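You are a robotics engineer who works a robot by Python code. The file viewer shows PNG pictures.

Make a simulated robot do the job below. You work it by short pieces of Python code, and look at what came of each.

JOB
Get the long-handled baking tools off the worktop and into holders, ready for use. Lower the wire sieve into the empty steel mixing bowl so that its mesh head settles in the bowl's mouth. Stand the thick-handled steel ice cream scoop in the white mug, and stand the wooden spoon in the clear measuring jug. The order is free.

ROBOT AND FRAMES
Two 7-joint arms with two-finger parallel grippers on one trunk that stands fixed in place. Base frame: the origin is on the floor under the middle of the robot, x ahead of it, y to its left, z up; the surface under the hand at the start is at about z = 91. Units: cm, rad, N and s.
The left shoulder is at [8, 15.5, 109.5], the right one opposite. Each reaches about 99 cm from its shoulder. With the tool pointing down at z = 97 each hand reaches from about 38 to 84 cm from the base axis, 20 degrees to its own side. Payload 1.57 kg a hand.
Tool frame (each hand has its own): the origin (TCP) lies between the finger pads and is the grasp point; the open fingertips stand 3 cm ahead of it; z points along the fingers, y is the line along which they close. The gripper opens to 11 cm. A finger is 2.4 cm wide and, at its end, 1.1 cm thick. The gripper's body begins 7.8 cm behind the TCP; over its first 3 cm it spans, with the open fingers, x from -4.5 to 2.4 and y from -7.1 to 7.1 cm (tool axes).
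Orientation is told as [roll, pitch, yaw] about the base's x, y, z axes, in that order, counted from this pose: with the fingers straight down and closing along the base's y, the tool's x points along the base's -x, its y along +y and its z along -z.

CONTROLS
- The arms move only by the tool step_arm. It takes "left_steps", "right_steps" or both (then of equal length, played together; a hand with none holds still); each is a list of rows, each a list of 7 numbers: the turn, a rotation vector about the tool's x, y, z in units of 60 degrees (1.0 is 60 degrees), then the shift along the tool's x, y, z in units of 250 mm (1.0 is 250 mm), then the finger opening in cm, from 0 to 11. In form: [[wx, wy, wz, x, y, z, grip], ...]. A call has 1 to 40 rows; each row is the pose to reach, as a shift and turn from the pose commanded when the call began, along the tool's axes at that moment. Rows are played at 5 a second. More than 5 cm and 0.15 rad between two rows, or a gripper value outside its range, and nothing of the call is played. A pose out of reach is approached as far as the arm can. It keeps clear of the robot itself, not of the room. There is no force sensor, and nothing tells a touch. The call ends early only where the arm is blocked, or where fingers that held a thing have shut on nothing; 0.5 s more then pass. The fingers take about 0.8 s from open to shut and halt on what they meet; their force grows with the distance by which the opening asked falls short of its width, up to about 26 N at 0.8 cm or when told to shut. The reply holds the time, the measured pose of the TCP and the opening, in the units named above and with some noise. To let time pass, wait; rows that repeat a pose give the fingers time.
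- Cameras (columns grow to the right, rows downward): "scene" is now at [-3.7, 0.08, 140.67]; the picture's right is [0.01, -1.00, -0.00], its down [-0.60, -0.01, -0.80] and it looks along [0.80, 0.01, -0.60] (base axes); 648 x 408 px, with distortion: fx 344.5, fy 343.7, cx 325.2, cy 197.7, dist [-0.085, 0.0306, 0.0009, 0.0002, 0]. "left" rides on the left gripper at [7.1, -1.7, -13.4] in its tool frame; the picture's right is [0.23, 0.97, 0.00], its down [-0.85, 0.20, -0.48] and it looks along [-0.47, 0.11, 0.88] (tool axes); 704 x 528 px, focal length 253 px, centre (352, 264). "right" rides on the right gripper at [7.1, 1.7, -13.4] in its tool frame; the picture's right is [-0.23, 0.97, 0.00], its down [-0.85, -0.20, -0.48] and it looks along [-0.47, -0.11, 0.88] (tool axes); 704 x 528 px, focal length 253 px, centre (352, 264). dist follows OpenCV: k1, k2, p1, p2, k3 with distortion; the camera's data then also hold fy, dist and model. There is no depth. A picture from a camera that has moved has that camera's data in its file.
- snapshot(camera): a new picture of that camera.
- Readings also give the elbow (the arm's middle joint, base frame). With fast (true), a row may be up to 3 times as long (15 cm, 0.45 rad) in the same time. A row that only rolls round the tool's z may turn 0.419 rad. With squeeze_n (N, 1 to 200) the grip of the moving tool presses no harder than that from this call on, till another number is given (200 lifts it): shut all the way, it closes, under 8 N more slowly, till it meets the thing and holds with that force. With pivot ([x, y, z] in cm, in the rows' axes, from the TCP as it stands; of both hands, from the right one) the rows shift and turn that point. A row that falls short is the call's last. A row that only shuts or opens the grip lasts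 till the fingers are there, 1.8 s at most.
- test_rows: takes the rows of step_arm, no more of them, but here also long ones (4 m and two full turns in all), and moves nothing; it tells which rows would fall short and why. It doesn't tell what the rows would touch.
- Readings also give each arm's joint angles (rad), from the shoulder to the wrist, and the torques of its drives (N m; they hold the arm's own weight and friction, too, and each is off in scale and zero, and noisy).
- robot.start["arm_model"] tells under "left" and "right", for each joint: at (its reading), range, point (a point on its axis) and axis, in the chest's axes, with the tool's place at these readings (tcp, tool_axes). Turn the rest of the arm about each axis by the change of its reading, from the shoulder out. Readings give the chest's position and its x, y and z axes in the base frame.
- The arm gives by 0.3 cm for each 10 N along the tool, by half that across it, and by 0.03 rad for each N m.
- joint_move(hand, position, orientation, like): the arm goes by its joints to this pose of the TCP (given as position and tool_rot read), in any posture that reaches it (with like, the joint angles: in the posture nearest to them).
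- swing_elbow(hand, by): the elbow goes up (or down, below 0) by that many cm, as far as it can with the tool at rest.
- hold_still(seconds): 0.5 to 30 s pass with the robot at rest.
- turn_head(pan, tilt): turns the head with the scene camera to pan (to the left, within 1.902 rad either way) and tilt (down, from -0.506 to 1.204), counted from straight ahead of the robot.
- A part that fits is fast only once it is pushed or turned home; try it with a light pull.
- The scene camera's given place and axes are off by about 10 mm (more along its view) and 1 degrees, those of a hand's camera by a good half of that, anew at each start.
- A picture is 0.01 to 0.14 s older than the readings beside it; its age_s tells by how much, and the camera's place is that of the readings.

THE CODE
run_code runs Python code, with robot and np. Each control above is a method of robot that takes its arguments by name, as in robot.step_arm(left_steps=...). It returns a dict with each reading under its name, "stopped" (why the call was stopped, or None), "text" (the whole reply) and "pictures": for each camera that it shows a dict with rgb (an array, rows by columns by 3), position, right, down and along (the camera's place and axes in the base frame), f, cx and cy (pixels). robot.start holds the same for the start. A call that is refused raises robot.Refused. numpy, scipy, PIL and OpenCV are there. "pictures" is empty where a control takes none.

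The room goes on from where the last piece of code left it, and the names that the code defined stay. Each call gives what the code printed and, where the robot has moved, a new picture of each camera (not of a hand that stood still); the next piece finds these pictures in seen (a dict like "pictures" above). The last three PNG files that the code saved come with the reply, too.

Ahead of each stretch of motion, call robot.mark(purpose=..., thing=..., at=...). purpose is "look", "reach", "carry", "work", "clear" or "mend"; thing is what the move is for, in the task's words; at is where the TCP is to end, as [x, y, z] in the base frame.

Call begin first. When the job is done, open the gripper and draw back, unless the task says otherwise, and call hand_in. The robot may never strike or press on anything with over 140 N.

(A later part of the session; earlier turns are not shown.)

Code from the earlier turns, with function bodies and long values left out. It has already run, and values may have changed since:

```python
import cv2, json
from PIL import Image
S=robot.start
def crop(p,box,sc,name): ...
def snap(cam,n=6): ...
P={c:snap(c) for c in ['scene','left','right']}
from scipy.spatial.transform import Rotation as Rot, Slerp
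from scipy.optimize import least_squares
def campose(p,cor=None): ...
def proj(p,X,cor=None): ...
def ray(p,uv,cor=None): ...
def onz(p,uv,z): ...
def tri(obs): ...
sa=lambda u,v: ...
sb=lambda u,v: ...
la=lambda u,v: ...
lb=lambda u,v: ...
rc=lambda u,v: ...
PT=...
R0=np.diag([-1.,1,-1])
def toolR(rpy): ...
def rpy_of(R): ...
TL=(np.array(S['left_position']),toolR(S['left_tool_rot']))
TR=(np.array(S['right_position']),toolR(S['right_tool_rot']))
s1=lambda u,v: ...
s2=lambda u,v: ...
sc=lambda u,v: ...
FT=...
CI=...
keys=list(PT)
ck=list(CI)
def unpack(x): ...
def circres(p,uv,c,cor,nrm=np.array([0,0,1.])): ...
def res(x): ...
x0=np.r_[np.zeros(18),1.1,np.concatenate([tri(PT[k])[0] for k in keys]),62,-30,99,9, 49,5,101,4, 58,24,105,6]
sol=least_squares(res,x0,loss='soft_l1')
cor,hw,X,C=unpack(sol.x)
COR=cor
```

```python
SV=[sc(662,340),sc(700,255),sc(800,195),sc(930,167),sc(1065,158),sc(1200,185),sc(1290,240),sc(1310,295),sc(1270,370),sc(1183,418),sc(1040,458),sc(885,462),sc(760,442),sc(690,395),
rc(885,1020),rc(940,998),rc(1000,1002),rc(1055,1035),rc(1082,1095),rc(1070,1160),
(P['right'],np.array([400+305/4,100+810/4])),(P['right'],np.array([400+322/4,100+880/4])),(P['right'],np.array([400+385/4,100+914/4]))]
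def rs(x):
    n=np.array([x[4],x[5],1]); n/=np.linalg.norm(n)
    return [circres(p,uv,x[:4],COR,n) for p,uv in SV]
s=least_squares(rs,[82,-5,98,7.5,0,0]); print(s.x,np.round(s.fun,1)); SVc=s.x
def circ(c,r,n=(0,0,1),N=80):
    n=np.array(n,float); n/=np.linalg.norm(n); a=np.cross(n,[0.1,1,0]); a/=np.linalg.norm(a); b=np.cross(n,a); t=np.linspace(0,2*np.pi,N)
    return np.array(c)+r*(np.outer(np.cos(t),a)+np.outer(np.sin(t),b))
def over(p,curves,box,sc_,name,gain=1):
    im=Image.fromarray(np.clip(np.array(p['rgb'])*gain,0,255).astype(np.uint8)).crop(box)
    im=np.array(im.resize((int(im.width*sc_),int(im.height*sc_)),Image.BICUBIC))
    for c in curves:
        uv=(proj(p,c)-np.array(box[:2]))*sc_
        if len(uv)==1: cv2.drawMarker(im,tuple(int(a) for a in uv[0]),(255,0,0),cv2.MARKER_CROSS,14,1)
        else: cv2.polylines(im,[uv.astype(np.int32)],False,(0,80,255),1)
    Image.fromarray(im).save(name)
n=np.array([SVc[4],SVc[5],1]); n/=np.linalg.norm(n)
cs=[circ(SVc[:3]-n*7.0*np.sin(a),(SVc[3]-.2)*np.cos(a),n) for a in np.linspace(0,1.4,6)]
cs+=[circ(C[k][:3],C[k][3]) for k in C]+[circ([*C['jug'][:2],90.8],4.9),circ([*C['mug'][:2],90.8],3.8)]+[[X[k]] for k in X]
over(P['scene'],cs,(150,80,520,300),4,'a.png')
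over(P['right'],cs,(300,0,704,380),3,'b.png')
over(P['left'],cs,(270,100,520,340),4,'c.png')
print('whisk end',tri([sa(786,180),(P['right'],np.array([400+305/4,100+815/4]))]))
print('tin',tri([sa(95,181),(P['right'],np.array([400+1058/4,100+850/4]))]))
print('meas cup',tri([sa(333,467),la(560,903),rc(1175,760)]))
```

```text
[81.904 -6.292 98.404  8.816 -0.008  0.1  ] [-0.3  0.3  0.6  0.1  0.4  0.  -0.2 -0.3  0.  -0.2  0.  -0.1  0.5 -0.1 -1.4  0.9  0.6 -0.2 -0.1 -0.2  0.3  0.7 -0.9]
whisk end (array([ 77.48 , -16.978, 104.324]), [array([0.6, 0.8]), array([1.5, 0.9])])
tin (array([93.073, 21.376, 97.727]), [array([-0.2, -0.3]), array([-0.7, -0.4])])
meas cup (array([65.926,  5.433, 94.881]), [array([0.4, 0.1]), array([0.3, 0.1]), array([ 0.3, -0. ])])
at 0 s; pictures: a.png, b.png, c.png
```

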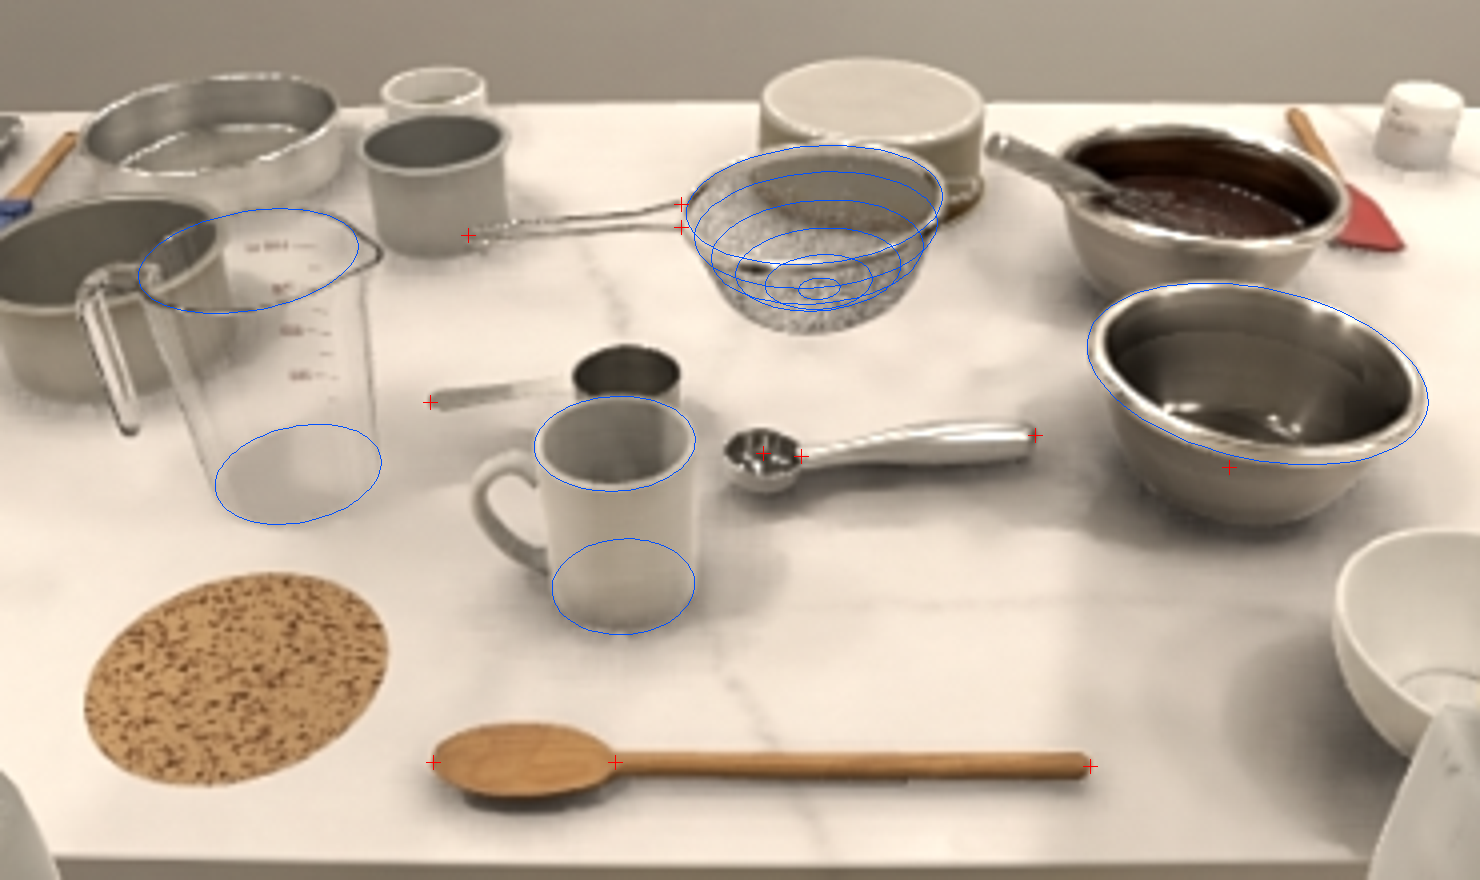

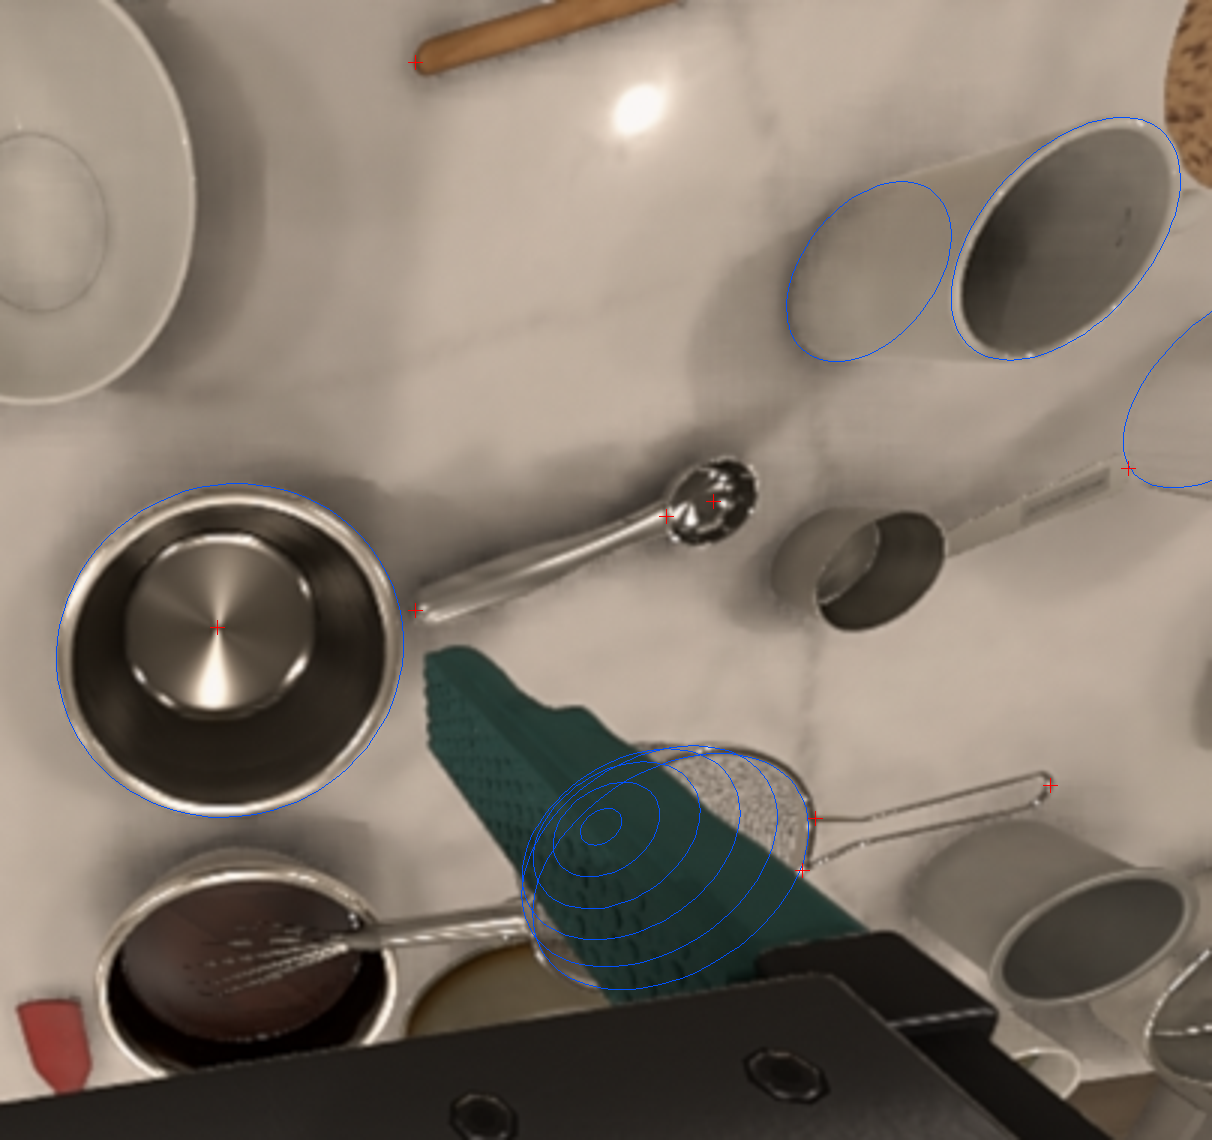

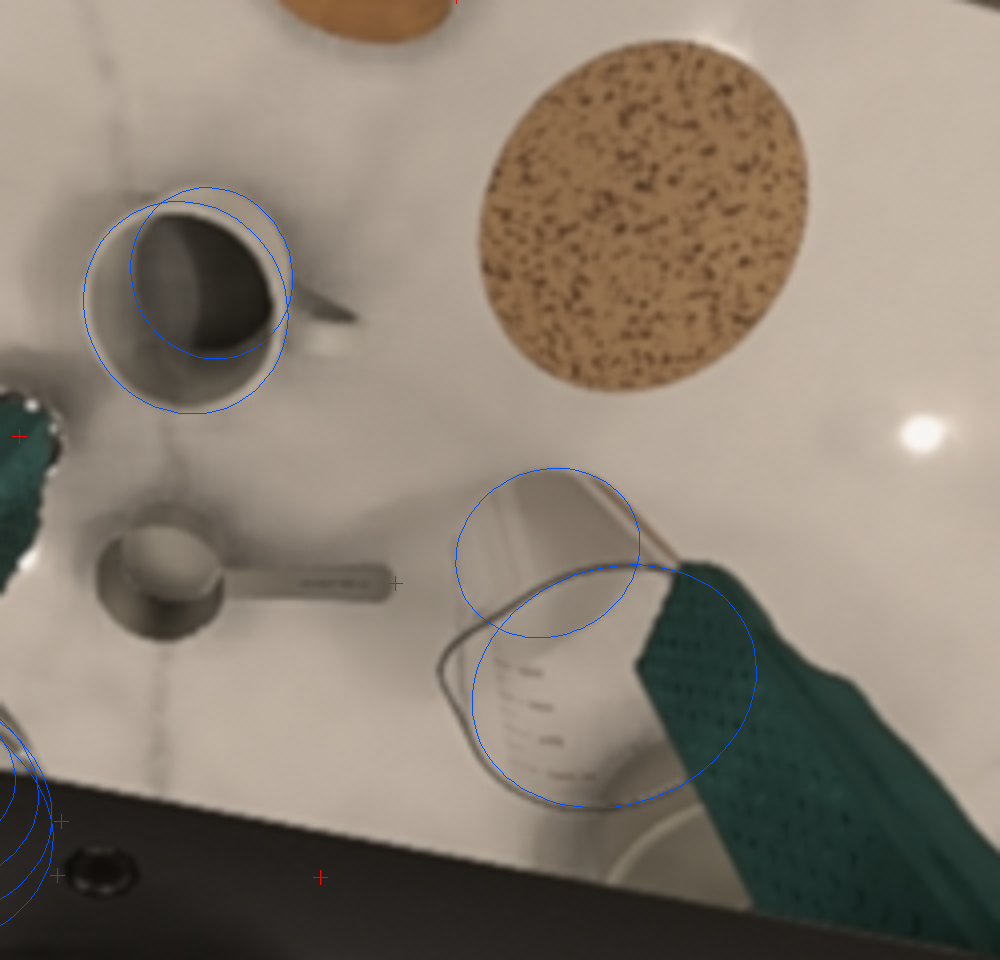

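```python
r=robot.snapshot(camera='left'); print(r.keys()); print(r['text'])
r=robot.snapshot(camera='left'); print(r['text'])
AM=S['arm_model']; CH=np.array(S['chest position']); CA=np.array(S['chest axes']).T
def fk(h,q):
    m=AM[h]; R=np.eye(3); t=np.zeros(3); pts=[]
    for i in range(7):
        a=np.array(m['axis'][i]); p=np.array(m['point'][i]); pts.append(CH+CA@(R@p+t))
        Ri=Rot.from_rotvec(a/np.linalg.norm(a)*(q[i]-m['at'][i])).as_matrix()
        t=t+R@(p-Ri@p); R=R@Ri
    return CH+CA@(R@np.array(m['tcp'])+t), CA@R@np.array(m['tool_axes']).T, np.array(pts)
def ik(h,p,R,q0):
    rg=np.array(AM[h]['range']); q0=np.array(q0)
    def f(q):
        a,B,_=fk(h,q); return np.r_[a-p,30*Rot.from_matrix(B@R.T).as_rotvec(),0.3*(q-q0)]
    s=least_squares(f,np.clip(q0,rg[:,0]+.02,rg[:,1]-.02),bounds=(rg[:,0]+.01,rg[:,1]-.01)); return s.x,np.linalg.norm(s.fun[:6])
def Rx(d): return Rot.from_euler('x',d,degrees=True).as_matrix()
def Ry(d): return Rot.from_euler('y',d,degrees=True).as_matrix()
def Rz(d): return Rot.from_euler('z',d,degrees=True).as_matrix()
def chain(h,poses,q):
    p0,Ra,_=fk(h,q)
    for p,R in poses:
        sl=Slerp([0,1],Rot.from_matrix([Ra,R]))
        for t in np.linspace(0,1,7)[1:]: q,e=ik(h,p0+(np.array(p)-p0)*t,sl(t).as_matrix(),q)
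        p0,Ra=np.array(p),R; pts=fk(h,q)[2]
        print(h,p,q.round(2),round(e,2),'elbow',pts[3].round(0),'wrist',pts[5].round(0))
    return q
print('spout',onz(P['left'],(380,267),105.3))
for yaw in (-90,90):
    G=Rz(yaw)@R0; print(yaw)
    chain('left',[((38.5,-9,94.2),G),((45,0,120),Rz(25)@Rx(-25)@G),((67,25,129),Rz(80)@Rx(-70)@G),((67.5,24,111),Rz(80)@Rx(-58)@G),((58,24,120),Rz(80)@Rx(-58)@G),((81.8,7.5,98.5),Ry(-8)@G),((62.5,-16.5,99),Ry(-8)@G)],S['left_joint angles'])
G=Rx(12)@Rz(-90)@R0
for az in (60,90,110):
    chain('right',[((62.7,-14,94.3),Rz(8)@G),((55,5,116),Rz(az)@Rx(-72)@G),((55,5,105),Rz(az)@Rx(-62)@G)],S['right_joint angles'])
```

```text
dict_keys(['stopped', 'text', 'taken', 'pictures'])
taken
taken
spout [ 61.977  17.782 105.3  ]
-90
left (38.5, -9, 94.2) [-0.48  0.45  0.26  2.22 -0.4   0.63 -0.51] 0.0 elbow [ 26.  11. 144.] wrist [ 38.  -9. 119.]
left (45, 0, 120) [-0.14 -0.09  0.18  2.01  0.22  0.98 -0.93] 0.0 elbow [  8.  21. 149.] wrist [ 41.   9. 142.]
left (67, 25, 129) [ 0.01  0.   -0.23  1.96  1.56  0.33 -1.86] 0.01 elbow [ 12.  23. 148.] wrist [ 45.  29. 137.]
left (67.5, 24, 111) [-0.01  0.23 -0.29  2.11  2.06  0.36 -2.41] 0.0 elbow [ 21.  22. 146.] wrist [ 47.  28. 124.]
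left (58, 24, 120) [ 0.03 -0.13 -0.21  2.23  1.29  0.26 -1.68] 0.01 elbow [  7.  23. 148.] wrist [ 38.  28. 133.]
left (81.8, 7.5, 98.5) [-0.26  1.09 -0.37  0.72  0.16  1.24 -1.52] 0.01 elbow [ 44.  10. 126.] wrist [ 78.   7. 123.]
left (62.5, -16.5, 99) [-0.84  0.83 -0.42  1.39  0.12  0.93 -1.1 ] 0.0 elbow [ 30.  -2. 137.] wrist [ 59. -16. 123.]
90
left (38.5, -9, 94.2) [-0.78  0.44 -0.09  2.22 -0.15  0.6   2.4 ] 0.0 elbow [ 23.   7. 145.] wrist [ 38.  -9. 119.]
left (45, 0, 120) [-0.55 -0.09 -0.2   2.01  0.17  0.97  2.26] 0.0 elbow [  9.  22. 148.] wrist [ 41.   9. 142.]
left (67, 25, 129) [-0.44  0.   -0.68  1.96  1.56  0.33  1.28] 0.02 elbow [ 12.  23. 148.] wrist [ 45.  29. 137.]
left (67.5, 24, 111) [-0.39  0.29 -0.73  2.11  1.99  0.47  0.87] 0.0 elbow [ 22.  19. 146.] wrist [ 47.  28. 124.]
left (58, 24, 120) [-0.33 -0.15 -0.54  2.23  1.19  0.2   1.55] 0.01 elbow [  6.  25. 148.] wrist [ 38.  28. 133.]
left (81.8, 7.5, 98.5) [-0.33  1.12 -0.59  0.72  0.37  1.26  1.55] 0.01 elbow [ 44.   8. 125.] wrist [ 78.   7. 123.]
left (62.5, -16.5, 99) [-0.96  0.88 -0.65  1.39  0.34  0.96  1.89] 0.0 elbow [ 28.  -6. 136.] wrist [ 59. -17. 123.]
right (62.7, -14, 94.3) [-0.09  0.65 -0.18  1.64  0.2   0.89  1.25] 0.0 elbow [ 35. -18. 138.] wrist [ 63. -19. 118.]
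right (55, 5, 116) [-1.28  0.39 -0.51  2.02 -1.21  1.02  2.08] 0.0 elbow [ 15.  -5. 147.] wrist [ 37.  16. 128.]
right (55, 5, 105) [-1.18  0.52 -0.48  2.08 -1.16  0.79  2.17] 0.0 elbow [ 18.  -1. 145.] wrist [ 39.  14. 121.]
right (62.7, -14, 94.3) [-0.09  0.65 -0.18  1.64  0.2   0.89  1.25] 0.0 elbow [ 35. -18. 138.] wrist [ 63. -19. 118.]
right (55, 5, 116) [-1.11  0.13 -0.41  2.29 -1.74  0.65  2.12] 0.0 elbow [ 13. -14. 149.] wrist [ 34.   5. 128.]
right (55, 5, 105) [-1.01  0.33 -0.4   2.33 -1.89  0.49  2.36] 0.0 elbow [ 18.  -8. 147.] wrist [ 36.   5. 121.]
right (62.7, -14, 94.3) [-0.09  0.65 -0.18  1.64  0.2   0.89  1.25] 0.0 elbow [ 35. -18. 138.] wrist [ 63. -19. 118.]
right (55, 5, 116) [-0.87  0.03 -0.34  2.36 -2.36  0.32  2.36] 0.02 elbow [ 12. -19. 149.] wrist [ 35.  -2. 128.]
right (55, 5, 105) [-0.71  0.25 -0.24  2.39 -2.66  0.33  2.7 ] 0.0 elbow [ 19. -14. 147.] wrist [ 38.  -1. 121.]
at 0 s; pictures: none, as the robot has not moved
```

```python
from scipy.interpolate import CubicSpline, PchipInterpolator
from scipy.spatial.transform import RotationSpline
LAST=dict(S)
CMD={'left':[TL[0].copy(),TL[1].copy(),11.],'right':[TR[0].copy(),TR[1].copy(),11.]}
def meas(h): return np.array(LAST[h+'_position']),toolR(LAST[h+'_tool_rot'])
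def path(h,wps,v=3.5,w=0.12,n=None,start=None):
    W=[CMD[h] if start is None else start]+[[np.array(p,float),R,g] for p,R,g in wps]
    d=[max(np.linalg.norm(b[0]-a[0])/v,Rot.from_matrix(a[1].T@b[1]).magnitude()/w,0.3) for a,b in zip(W,W[1:])]
    s=np.r_[0,np.cumsum(d)]
    fp=PchipInterpolator(s,[a[0] for a in W]); fg=PchipInterpolator(s,[a[2] for a in W])
    fr=PchipInterpolator(s,[Rot.from_matrix(W[0][1].T@a[1]).as_rotvec() for a in W])
    u=np.linspace(0,s[-1],400); pp=fp(u); rr=Rot.from_rotvec(fr(u))
    ds=np.maximum(np.maximum(np.linalg.norm(np.diff(pp,axis=0),axis=1)/v,(rr[:-1].inv()*rr[1:]).magnitude()/w),0.6*np.diff(u))
    L=np.r_[0,np.cumsum(ds)]
    if n is None: n=int(np.ceil(L[-1]))+2
    k=np.arange(n); sp=np.minimum(1,np.minimum(k+1,n-k)/3); t=np.interp(np.cumsum(sp)/sp.sum()*L[-1],L,u)
    return [[fp(a),W[0][1]@Rot.from_rotvec(fr(a)).as_matrix(),float(np.clip(fg(a),0,11))] for a in t]
def rows(h,ps):
    p0,Ra,_=CMD[h]
    return [[*map(float,Rot.from_matrix(Ra.T@R).as_rotvec()/np.radians(60)),*map(float,Ra.T@(p-p0)/25),round(g,2)] for p,R,g in ps]
def play(L=None,Rr=None,**kw):
    global LAST
    a={}
    if L: a['left_steps']=rows('left',L)
    if Rr: a['right_steps']=rows('right',Rr)
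    r=robot.step_arm(**a,**kw); LAST={**LAST,**r}
    print('stopped:',r['stopped'],'t',r['time_s'])
    if r['stopped']: print(r['text'])
    for h,ps in (('left',L),('right',Rr)):
        if ps:
            CMD[h]=list(ps[-1]); p,R=meas(h)
            print(h,len(ps),'rows',p,'err',p-CMD[h][0],Rot.from_matrix(R@CMD[h][1].T).as_rotvec(),'grip',r[h+'_gripper_width'],'q',r[h+'_joint angles'],'tq',r[h+'_joint torques'],'elbow',r[h+'_elbow'])
    return r
def test(L=None,Rr=None):
    a={}
    if L: a['left_steps']=rows('left',L)
    if Rr: a['right_steps']=rows('right',Rr)
    print(len(L or Rr),robot.test_rows(**a)['text'])
def look(cams=('scene','left','right')):
    Q={}
    for c in cams: Q[c]=snap(c,4); Q[c]['cam']=c
    Q['T']=meas('left'); return Q
P['T']=TL
G1=Rz(9.4)@Rx(12)@Rz(-90)@R0
g1=np.array([62.68,-14.2,92.1]); tcp1=g1-G1[:,2]*2.3
La=path('left',[(tcp1-G1[:,2]*15+[-1.5,3,0],Rz(5)@G1,6.5),(tcp1-G1[:,2]*6.5,G1,6)])
Ra=path('right',[(TR[0]+[2,-12,0],TR[1],11)],n=len(La))
for a in La: print(a[0],rpy_of(a[1]),a[2])
test(La); test(La,Ra)
```

```text
[ 50.363  10.316 127.603] [ 0.004  0.008 -0.037] 10.885881280950146
[ 50.97    8.789 127.44 ] [ 0.011  0.021 -0.112] 10.656992687501395
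[ 51.885   6.501 127.066] [ 0.019  0.041 -0.224] 10.311765182885958
[ 52.805   4.216 126.525] [ 0.025  0.061 -0.335] 9.96374424928088
[ 53.734   1.936 125.801] [ 0.029  0.081 -0.447] 9.61220801601335
[ 54.671  -0.337 124.874] [ 0.031  0.102 -0.559] 9.25619119148163
[ 55.622  -2.599 123.719] [ 0.031  0.122 -0.671] 8.894375406968049
[ 56.589  -4.847 122.299] [ 0.028  0.142 -0.784] 8.524881266702247
[ 57.579  -7.073 120.565] [ 0.024  0.161 -0.897] 8.144898538169382
[ 58.6    -9.265 118.44 ] [ 0.018  0.178 -1.011] 7.750295263985157
[ 59.601 -11.266 115.981] [ 0.011  0.192 -1.117] 7.3608008861543945
[ 60.539 -12.958 113.279] [ 0.005  0.202 -1.211] 6.991645181708271
[ 61.409 -14.291 110.361] [ 0.001  0.208 -1.29 ] 6.64475156535746
[ 62.138 -15.192 107.249] [-0.001  0.21  -1.349] 6.349099772784871
[ 62.606 -15.716 103.999] [-0.001  0.211 -1.384] 6.156582655623729
[ 62.86  -15.934 101.808] [-0.001  0.21  -1.4  ] 6.050475818112942
[ 62.979 -16.005 100.708] [-0.     0.209 -1.407] 6.0
17 every row is in reach
17 every row is in reach
at 0 s; pictures: scene
```

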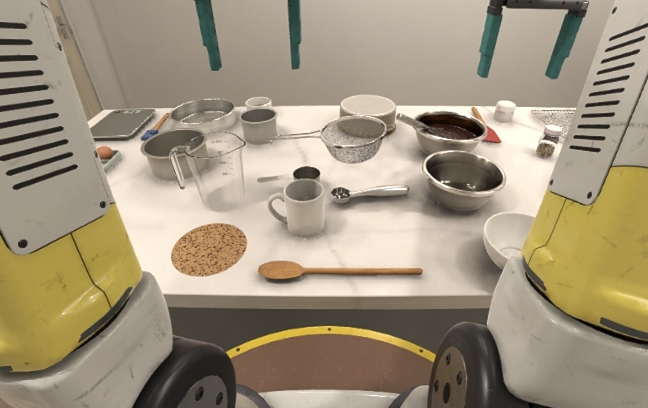

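```python
robot.mark(purpose='reach',thing='steel ice cream scoop',at=[float(a) for a in tcp1])
r=play(La,Ra)
Q1=look()
over(Q1['left'],[[X[k]] for k in X if 'scoop' in k]+[[g1]]+[circ(C['bowl'][:3],C['bowl'][3])],(100,0,604,400),3,'a.png')
over(Q1['right'],[[X[k]] for k in X]+[[g1]]+[circ(C['bowl'][:3],C['bowl'][3])],(350,0,704,300),4,'b.png')
over(Q1['scene'],[[X[k]] for k in X]+[[g1]],(320,90,520,230),7,'c.png')
```

```text
stopped: None t 4.8
left 17 rows [ 62.86 -16.09 100.83] err [-0.119 -0.085  0.122] [ 0.003  0.    -0.002] grip 5.89 q [-0.494, 0.953, 0.237, 1.044, -0.466, 1.442, -0.62] tq [-1.37, -25.75, 1.76, -6.24, -0.5, 0.31, -0.04] elbow [37.6, 1.95, 131.37]
right 17 rows [ 57.54 -44.14 124.8 ] err [-0.11  0.07 -0.06] [ 0.002  0.    -0.   ] grip 10.99 q [0.374, 0.438, -0.079, 0.949, -0.112, 1.682, -0.461] tq [-2.61, -18.23, 1.62, -8.5, -0.11, 0.23, -0.08] elbow [26.53, -28.44, 141.98]
at 5 s; pictures: scene, right, left, a.png, b.png, c.png
```

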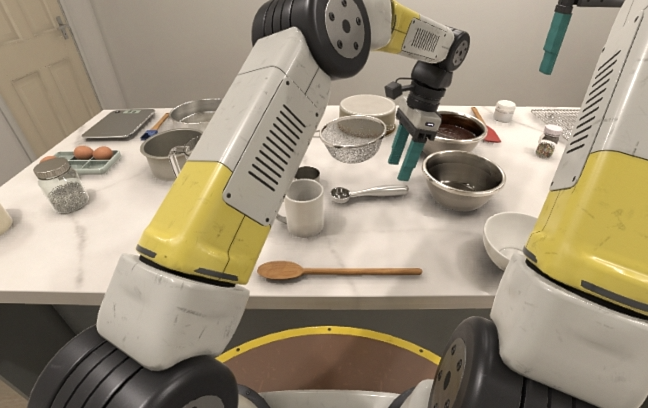

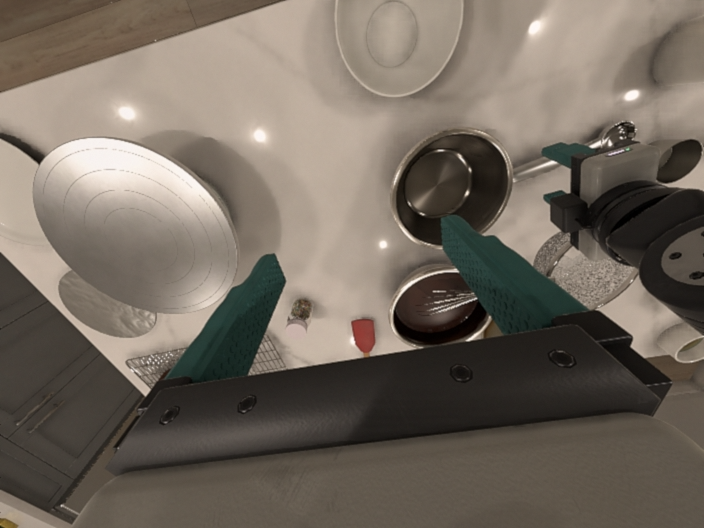

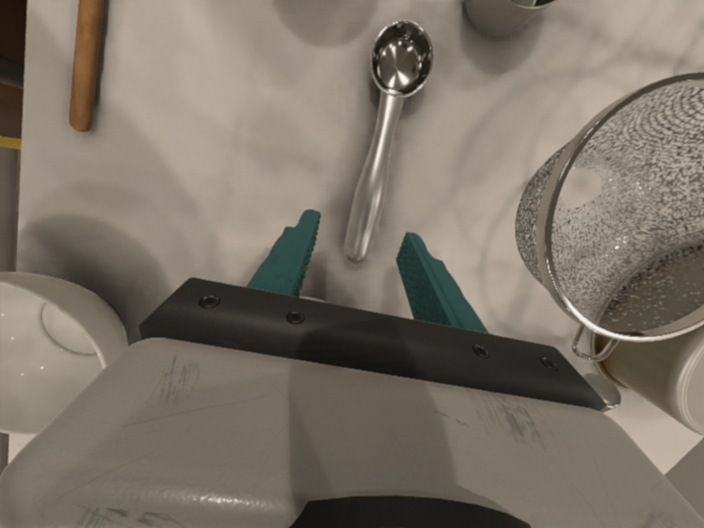

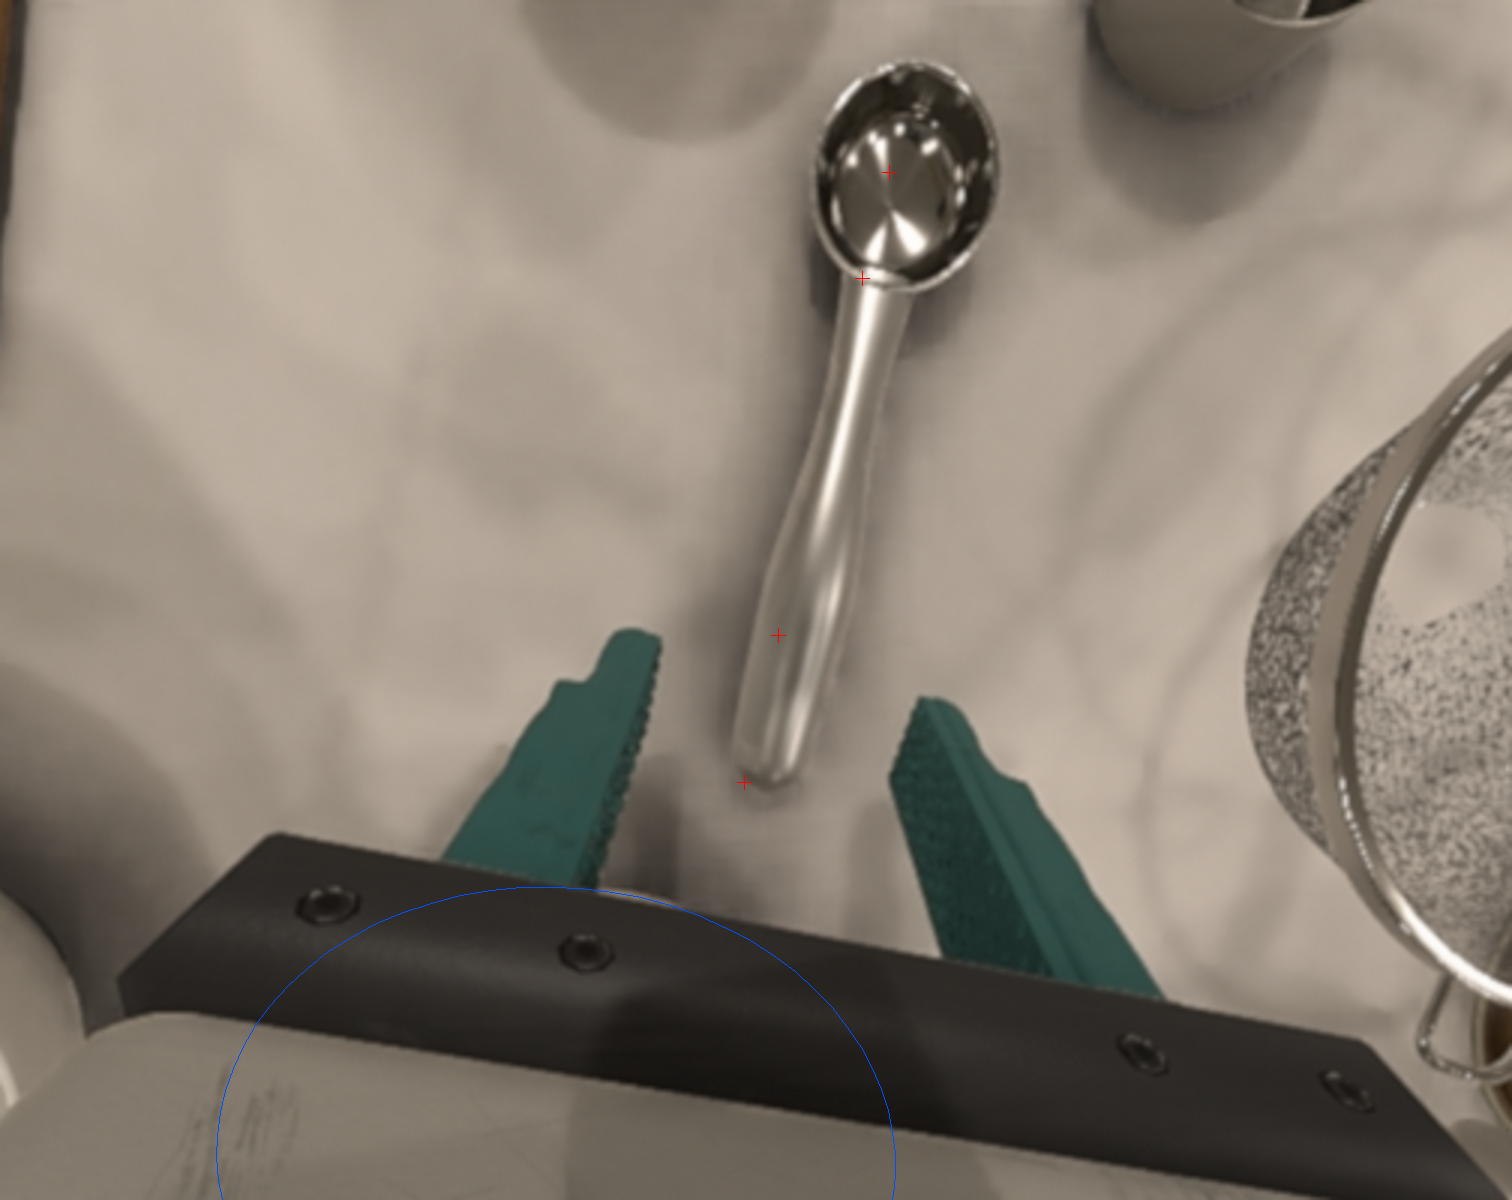

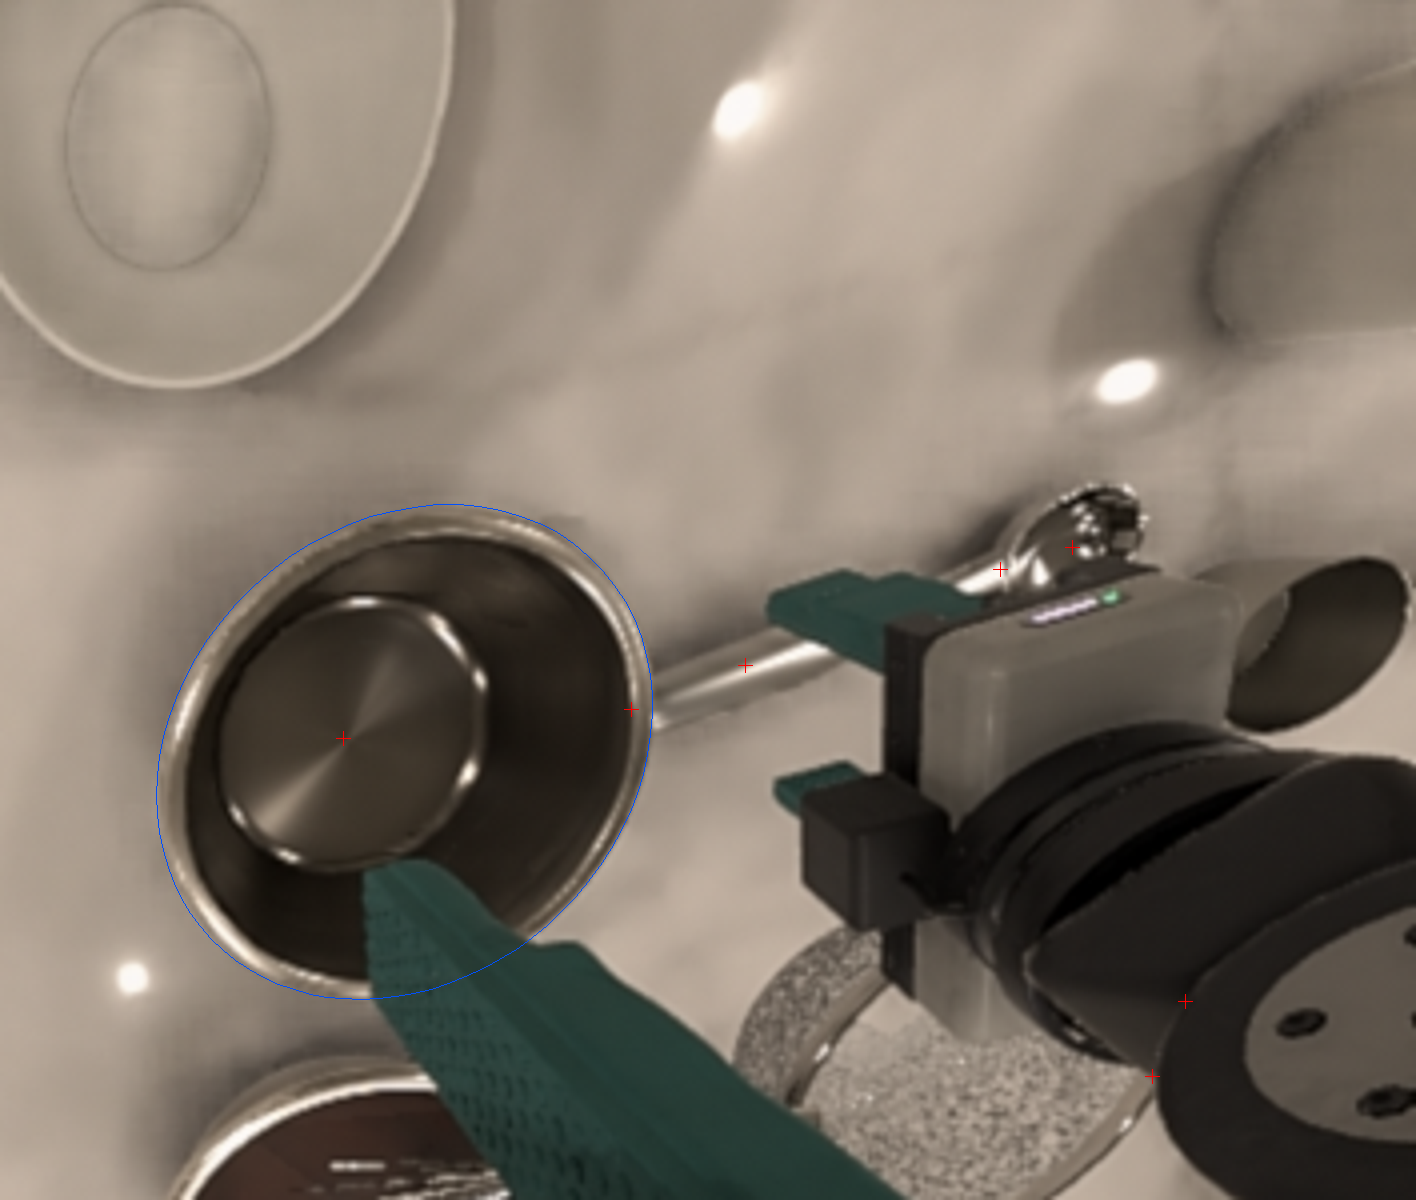

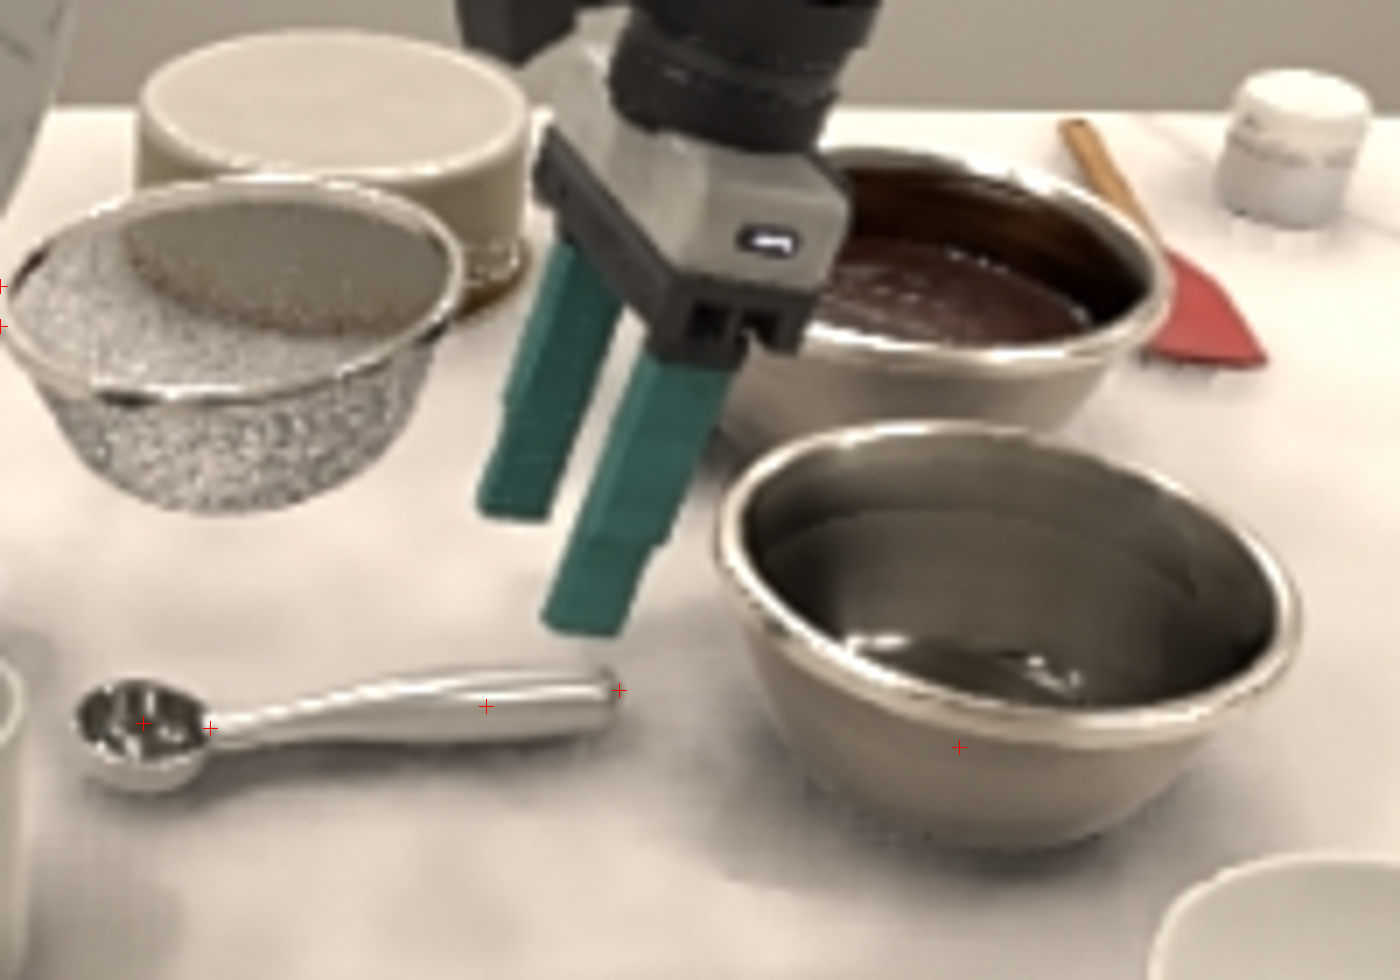

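```python
def mk(p,x0,y0,s): return lambda u,v:(p,np.array([x0+u/s,y0+v/s]))
l1=mk(Q1['left'],100,0,3); r1=mk(Q1['right'],350,0,4); c1=mk(Q1['scene'],320,90,7); l1f=mk(Q1['left'],0,0,1); r1f=mk(Q1['right'],0,0,1)
PT['scoop_end'].append(l1(762,788)); PT['scoop_neck'].append(l1(878,289)); PT['spoon_end'].append(l1f(80.5,131)); PT['bowl_bot'].append(r1(344,738))
PT.pop('scoop_head'); PT.pop('cup_end')
CI['scoop']=[l1(910,60),l1(999,165),l1(895,292),l1(813,185),l1(845,95),l1(975,245),l1(975,95),l1(835,260),sa(453,562),sa(502,535),sa(505,598),sa(552,567),rc(965,607),rc(1012,660),rc(930,729),rc(889,680),r1(1105,484),r1(1148,520)]
CI['bowl']+=[r1(450,506),r1(653,705),r1(157,795),r1(250,587),r1(260,974),r1(600,872)]
T1=Q1['T']; hw1=2.95
FT+=[(T1,1,-hw1,l1(662,638)),(T1,1,hw1,l1(920,697)),(T1,-1,hw1,l1(889,778)),(T1,1,hw1,c1(480,517)),(T1,-1,hw1,c1(548,522)),(T1,-1,hw1,r1(775,780))]
EDGE=[(P['scene'],np.array(uv)) for uv in [(190,294.0),(300,294.8),(450,295.3)]]+[la(320,0),la(700,115),la(1200,268),(P['right'],np.array((0,108.))),(P['right'],np.array((245,33.))),l1f(26.5,10),l1f(21,140),l1f(16,265)]
def bundle():
    global COR,X,C,keys,ck
    keys=list(PT); ck=list(CI)
    def f(x):
        cor=unpack(x)[0]; e=[]
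        for p,uv in EDGE:
            o,d=ray(p,uv,cor); q=o+d*(x[-1]-o[2])/d[2]; a=proj(p,[[x[-2],q[1],x[-1]],[x[-2],q[1]+.1,x[-1]]],cor); t=a[1]-a[0]; t/=np.linalg.norm(t); g=a[0]-uv; e.append((g[0]*t[1]-g[1]*t[0])/1.0)
        return np.r_[res(x),e]
    x0=np.r_[np.concatenate([COR[c] for c in ['scene','left','right']]),1.1,np.concatenate([tri(PT[k])[0] for k in keys]),np.concatenate([C[k] for k in ck]),33.6,91]
    s=least_squares(f,x0,loss='soft_l1'); COR,hw,X,C=unpack(s.x); print(s.cost,COR,hw,'edge',s.x[-2:]); print(X); print(C); print(np.round(s.fun,1))
C['scoop']=np.array([61,-2.6,92.8,2.25])
bundle()
print(onz(*l1(752,630),92),onz(*l1(843,650),92))
crop(Q1['left'],(490,50,704,420),4,'a.png'); crop(Q1['right'],(510,210,660,330),8,'b.png')
```

```text
51.74839170542491 {'scene': array([ 0.658,  0.157,  0.963,  0.001, -0.009,  0.005]), 'left': array([-0.78 ,  0.304,  0.122, -0.013,  0.   , -0.005]), 'right': array([-0.467, -0.478,  0.77 , -0.005, -0.002, -0.009])} 1.1057802149593419 edge [33.938 90.625]
{'spoon_end': array([ 38.885, -17.055,  91.308]), 'spoon_tip': array([38.792, 12.948, 91.458]), 'spoon_neck': array([38.867,  4.572, 91.5  ]), 'scoop_end': array([ 63.963, -18.892,  92.161]), 'scoop_neck': array([61.499, -4.852, 92.214]), 'bowl_bot': array([ 62.697, -30.519,  90.706]), 'sieve_end': array([81.885, 17.385, 95.963]), 'sieve_w1': array([80.151,  2.601, 97.5  ]), 'sieve_w2': array([84.21 ,  2.717, 97.213])}
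{'bowl': array([ 62.866, -30.437,  97.832,   9.377]), 'mug': array([ 51.932,   4.991, 100.106,   3.949]), 'jug': array([ 61.934,  25.208, 105.154,   5.865]), 'scoop': array([61.122, -2.622, 92.734,  2.401])}
[ 1.1  0.3  1.   0.1 -0.7  0.4 -2.4  0.9  0.2 -2.   0.1 -0.8 -1.4 -1.4  1.4 -0.7 -0.2 -1.3  0.  -0.9  0.3  0.6 -0.4  1.   0.5 -0.4  1.4  0.5 -0.   0.4  0.
 -0.3  0.  -0.2 -0.  -0.7 -1.3  0.3 -0.6 -0.8  1.7 -0.4 -0.3  0.2  0.1 -0.4  0.6 -0.1 -0.4 -0.   0.2 -0.1 -0.5  0.1  0.3 -0.6 -1.7 -0.4 -0.4  0.1  0.1  0.1
  0.1  0.1  0.2  0.1  0.1  0.8 -0.1  0.8  0.3 -1.   0.2  0.6 -0.2 -0.7 -0.1 -0.4 -0.1  0.8  0.1  0.3  0.  -0.5 -1.  -0.1 -0.1  1.2  0.1 -0.5 -0.2 -0.3 -0.1
  1.1 -0.5 -0.2 -0.2  0.8 -1.1 -1.   0.4  1.5  1.1 -0.5 -0.2  2.8  2.6  0.6 -0.5  0.6  1.4 -2.2  2.4 -1.5 -1.3 -3.3 -0.4  1.2  1.3 -0.5 -0.3 -0.2  1.1 -0.9
  1.   1.   1.2  0.3  0.4  1.6 -0.8  1.1 -0.9  0.   0.3 -1.4 -0.9 -0.5  0.8 -0.7 -0.5 -0.3  0.5 -1.  -0.5 -0.   0.1  0.6  0.8  1.2  0.1 -1.2  1.5 -0.5  0.9
 -1.1 -1.1 -1.8  0.3  1.4  0.3  0.4  0.1 -1.8  0.1 -0.4 -0.4  0.9 -2.   1.6 -0.3  0.9  0.7 -0.4 -0.5 -0.3 -1.1  0.8  0.2  0.   0.2]
[ 61.814 -14.427  92.   ] [ 64.633 -13.928  92.   ]
at 5 s; pictures: a.png, b.png
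```

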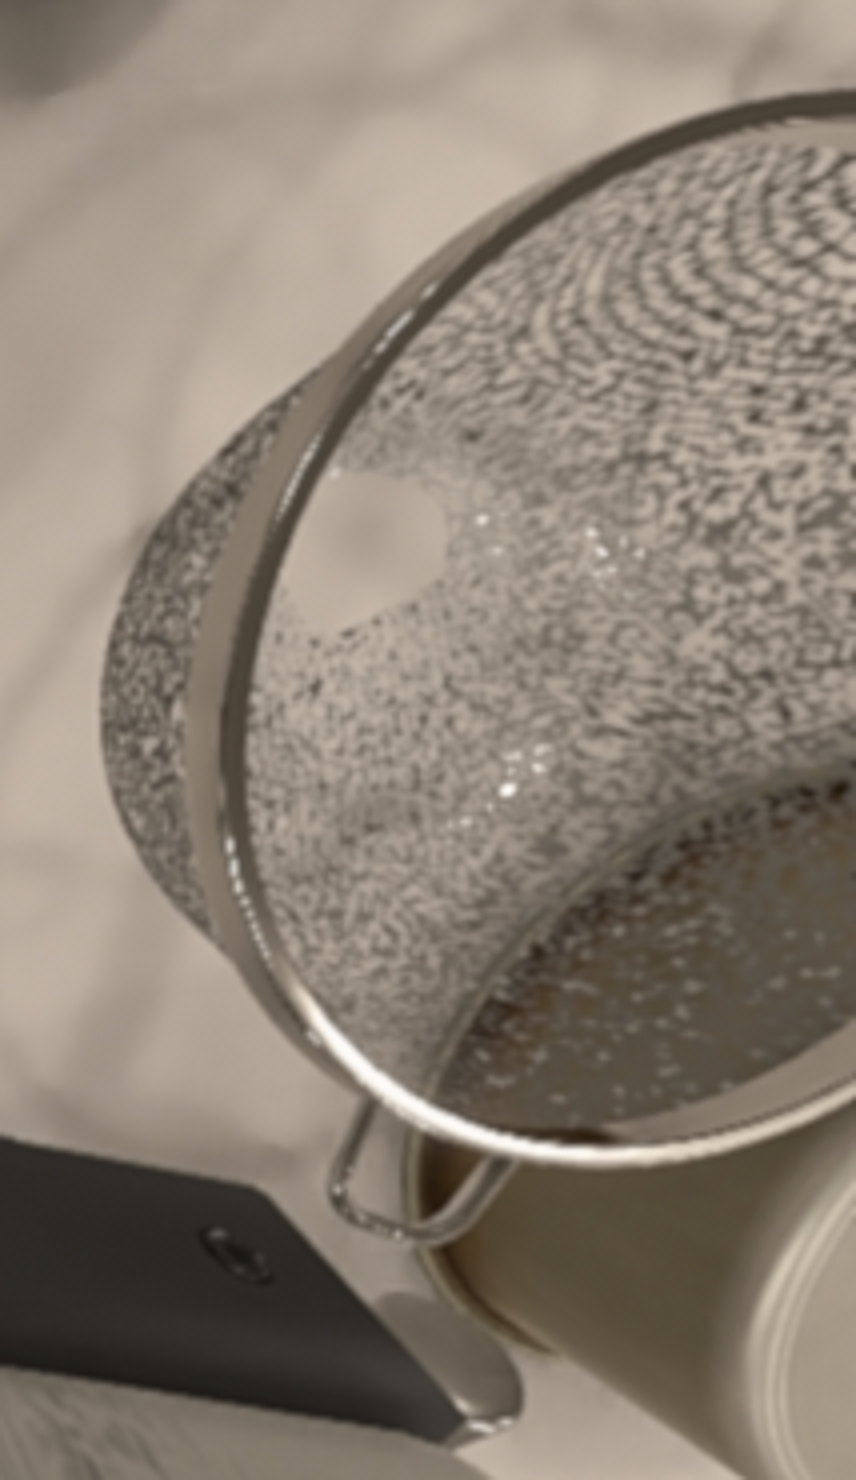

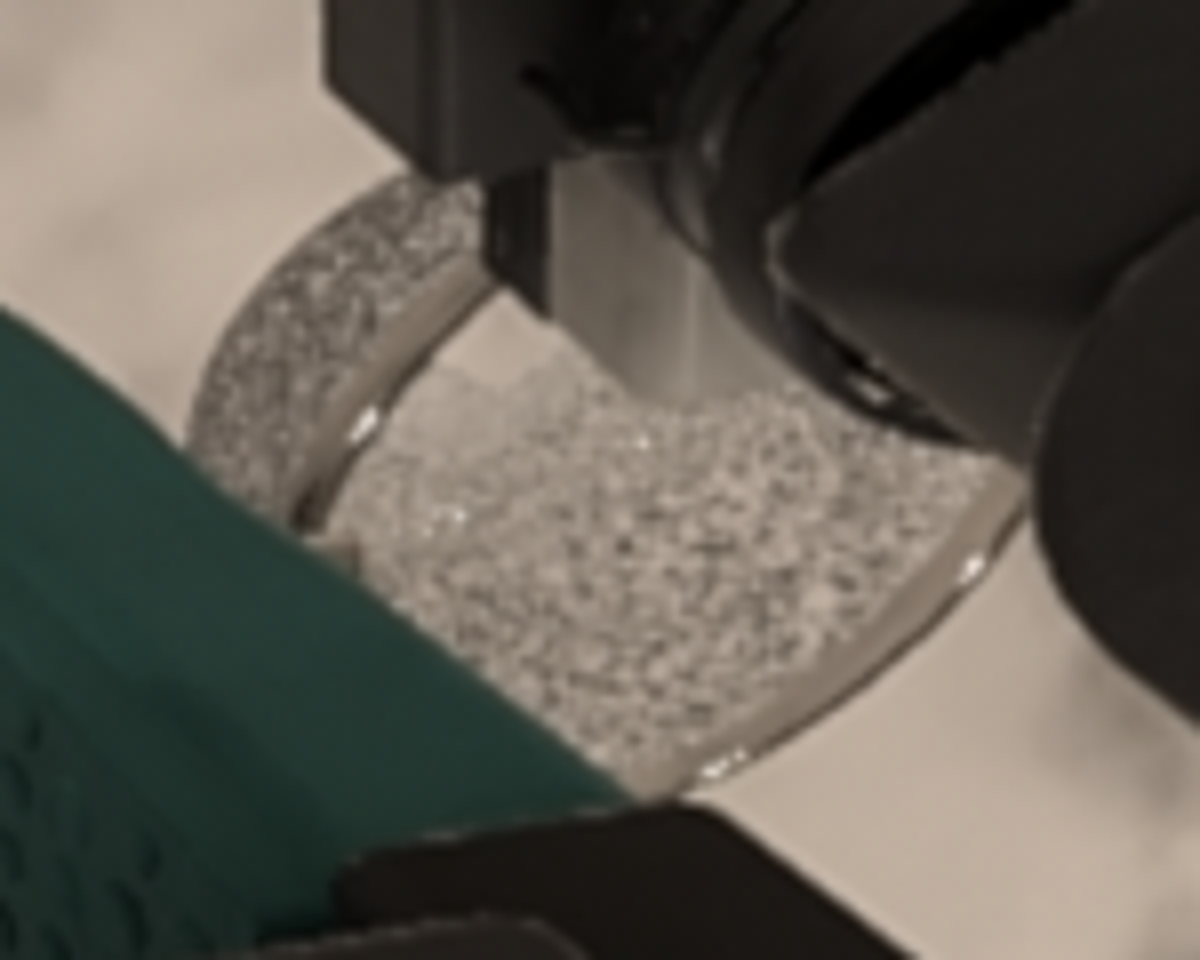

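```python
for Q in (P,Q1): print(Q['T'][1].T@(Q['left']['position']-Q['T'][0]))
CMD['left'][0]=CMD['left'][0]+np.array([-0.1,-0.04,0.08])
G1=Rz(9.9)@Rx(12)@Rz(-90)@R0
g1=np.array([63.2,-14.25,92.0]); tcp1=g1-G1[:,2]*2.1
L=path('left',[(tcp1,G1,5.5)],v=2.0)+[[tcp1,G1,0]]
r=play(L)
Q2=look()
print(Q2['T'][1].T@(Q2['left']['position']-Q2['T'][0]))
cs=[[X[k]] for k in X if 'scoop' in k]+[[g1]]+[circ(C['scoop'][:3],C['scoop'][3])]
over(Q2['left'],cs,(200,0,560,340),3,'a.png')
over(Q2['scene'],cs,(320,110,460,220),8,'b.png')
```

```text
[  7.337  -1.67  -13.485]
[  7.235  -1.537 -13.449]
stopped: None t 7.7
left 7 rows [ 63.27 -14.58  94.16] err [-0.005  0.1    0.106] [-0.003 -0.003  0.001] grip 2.67 q [-0.459, 0.995, 0.218, 1.152, -0.482, 1.288, -0.592] tq [-2.11, -24.01, 1.6, -5.7, -0.33, -0.06, -0.08] elbow [39.32, 2.39, 130.01]
[  7.281  -1.795 -13.479]
at 8 s; pictures: scene, left, a.png, b.png
```

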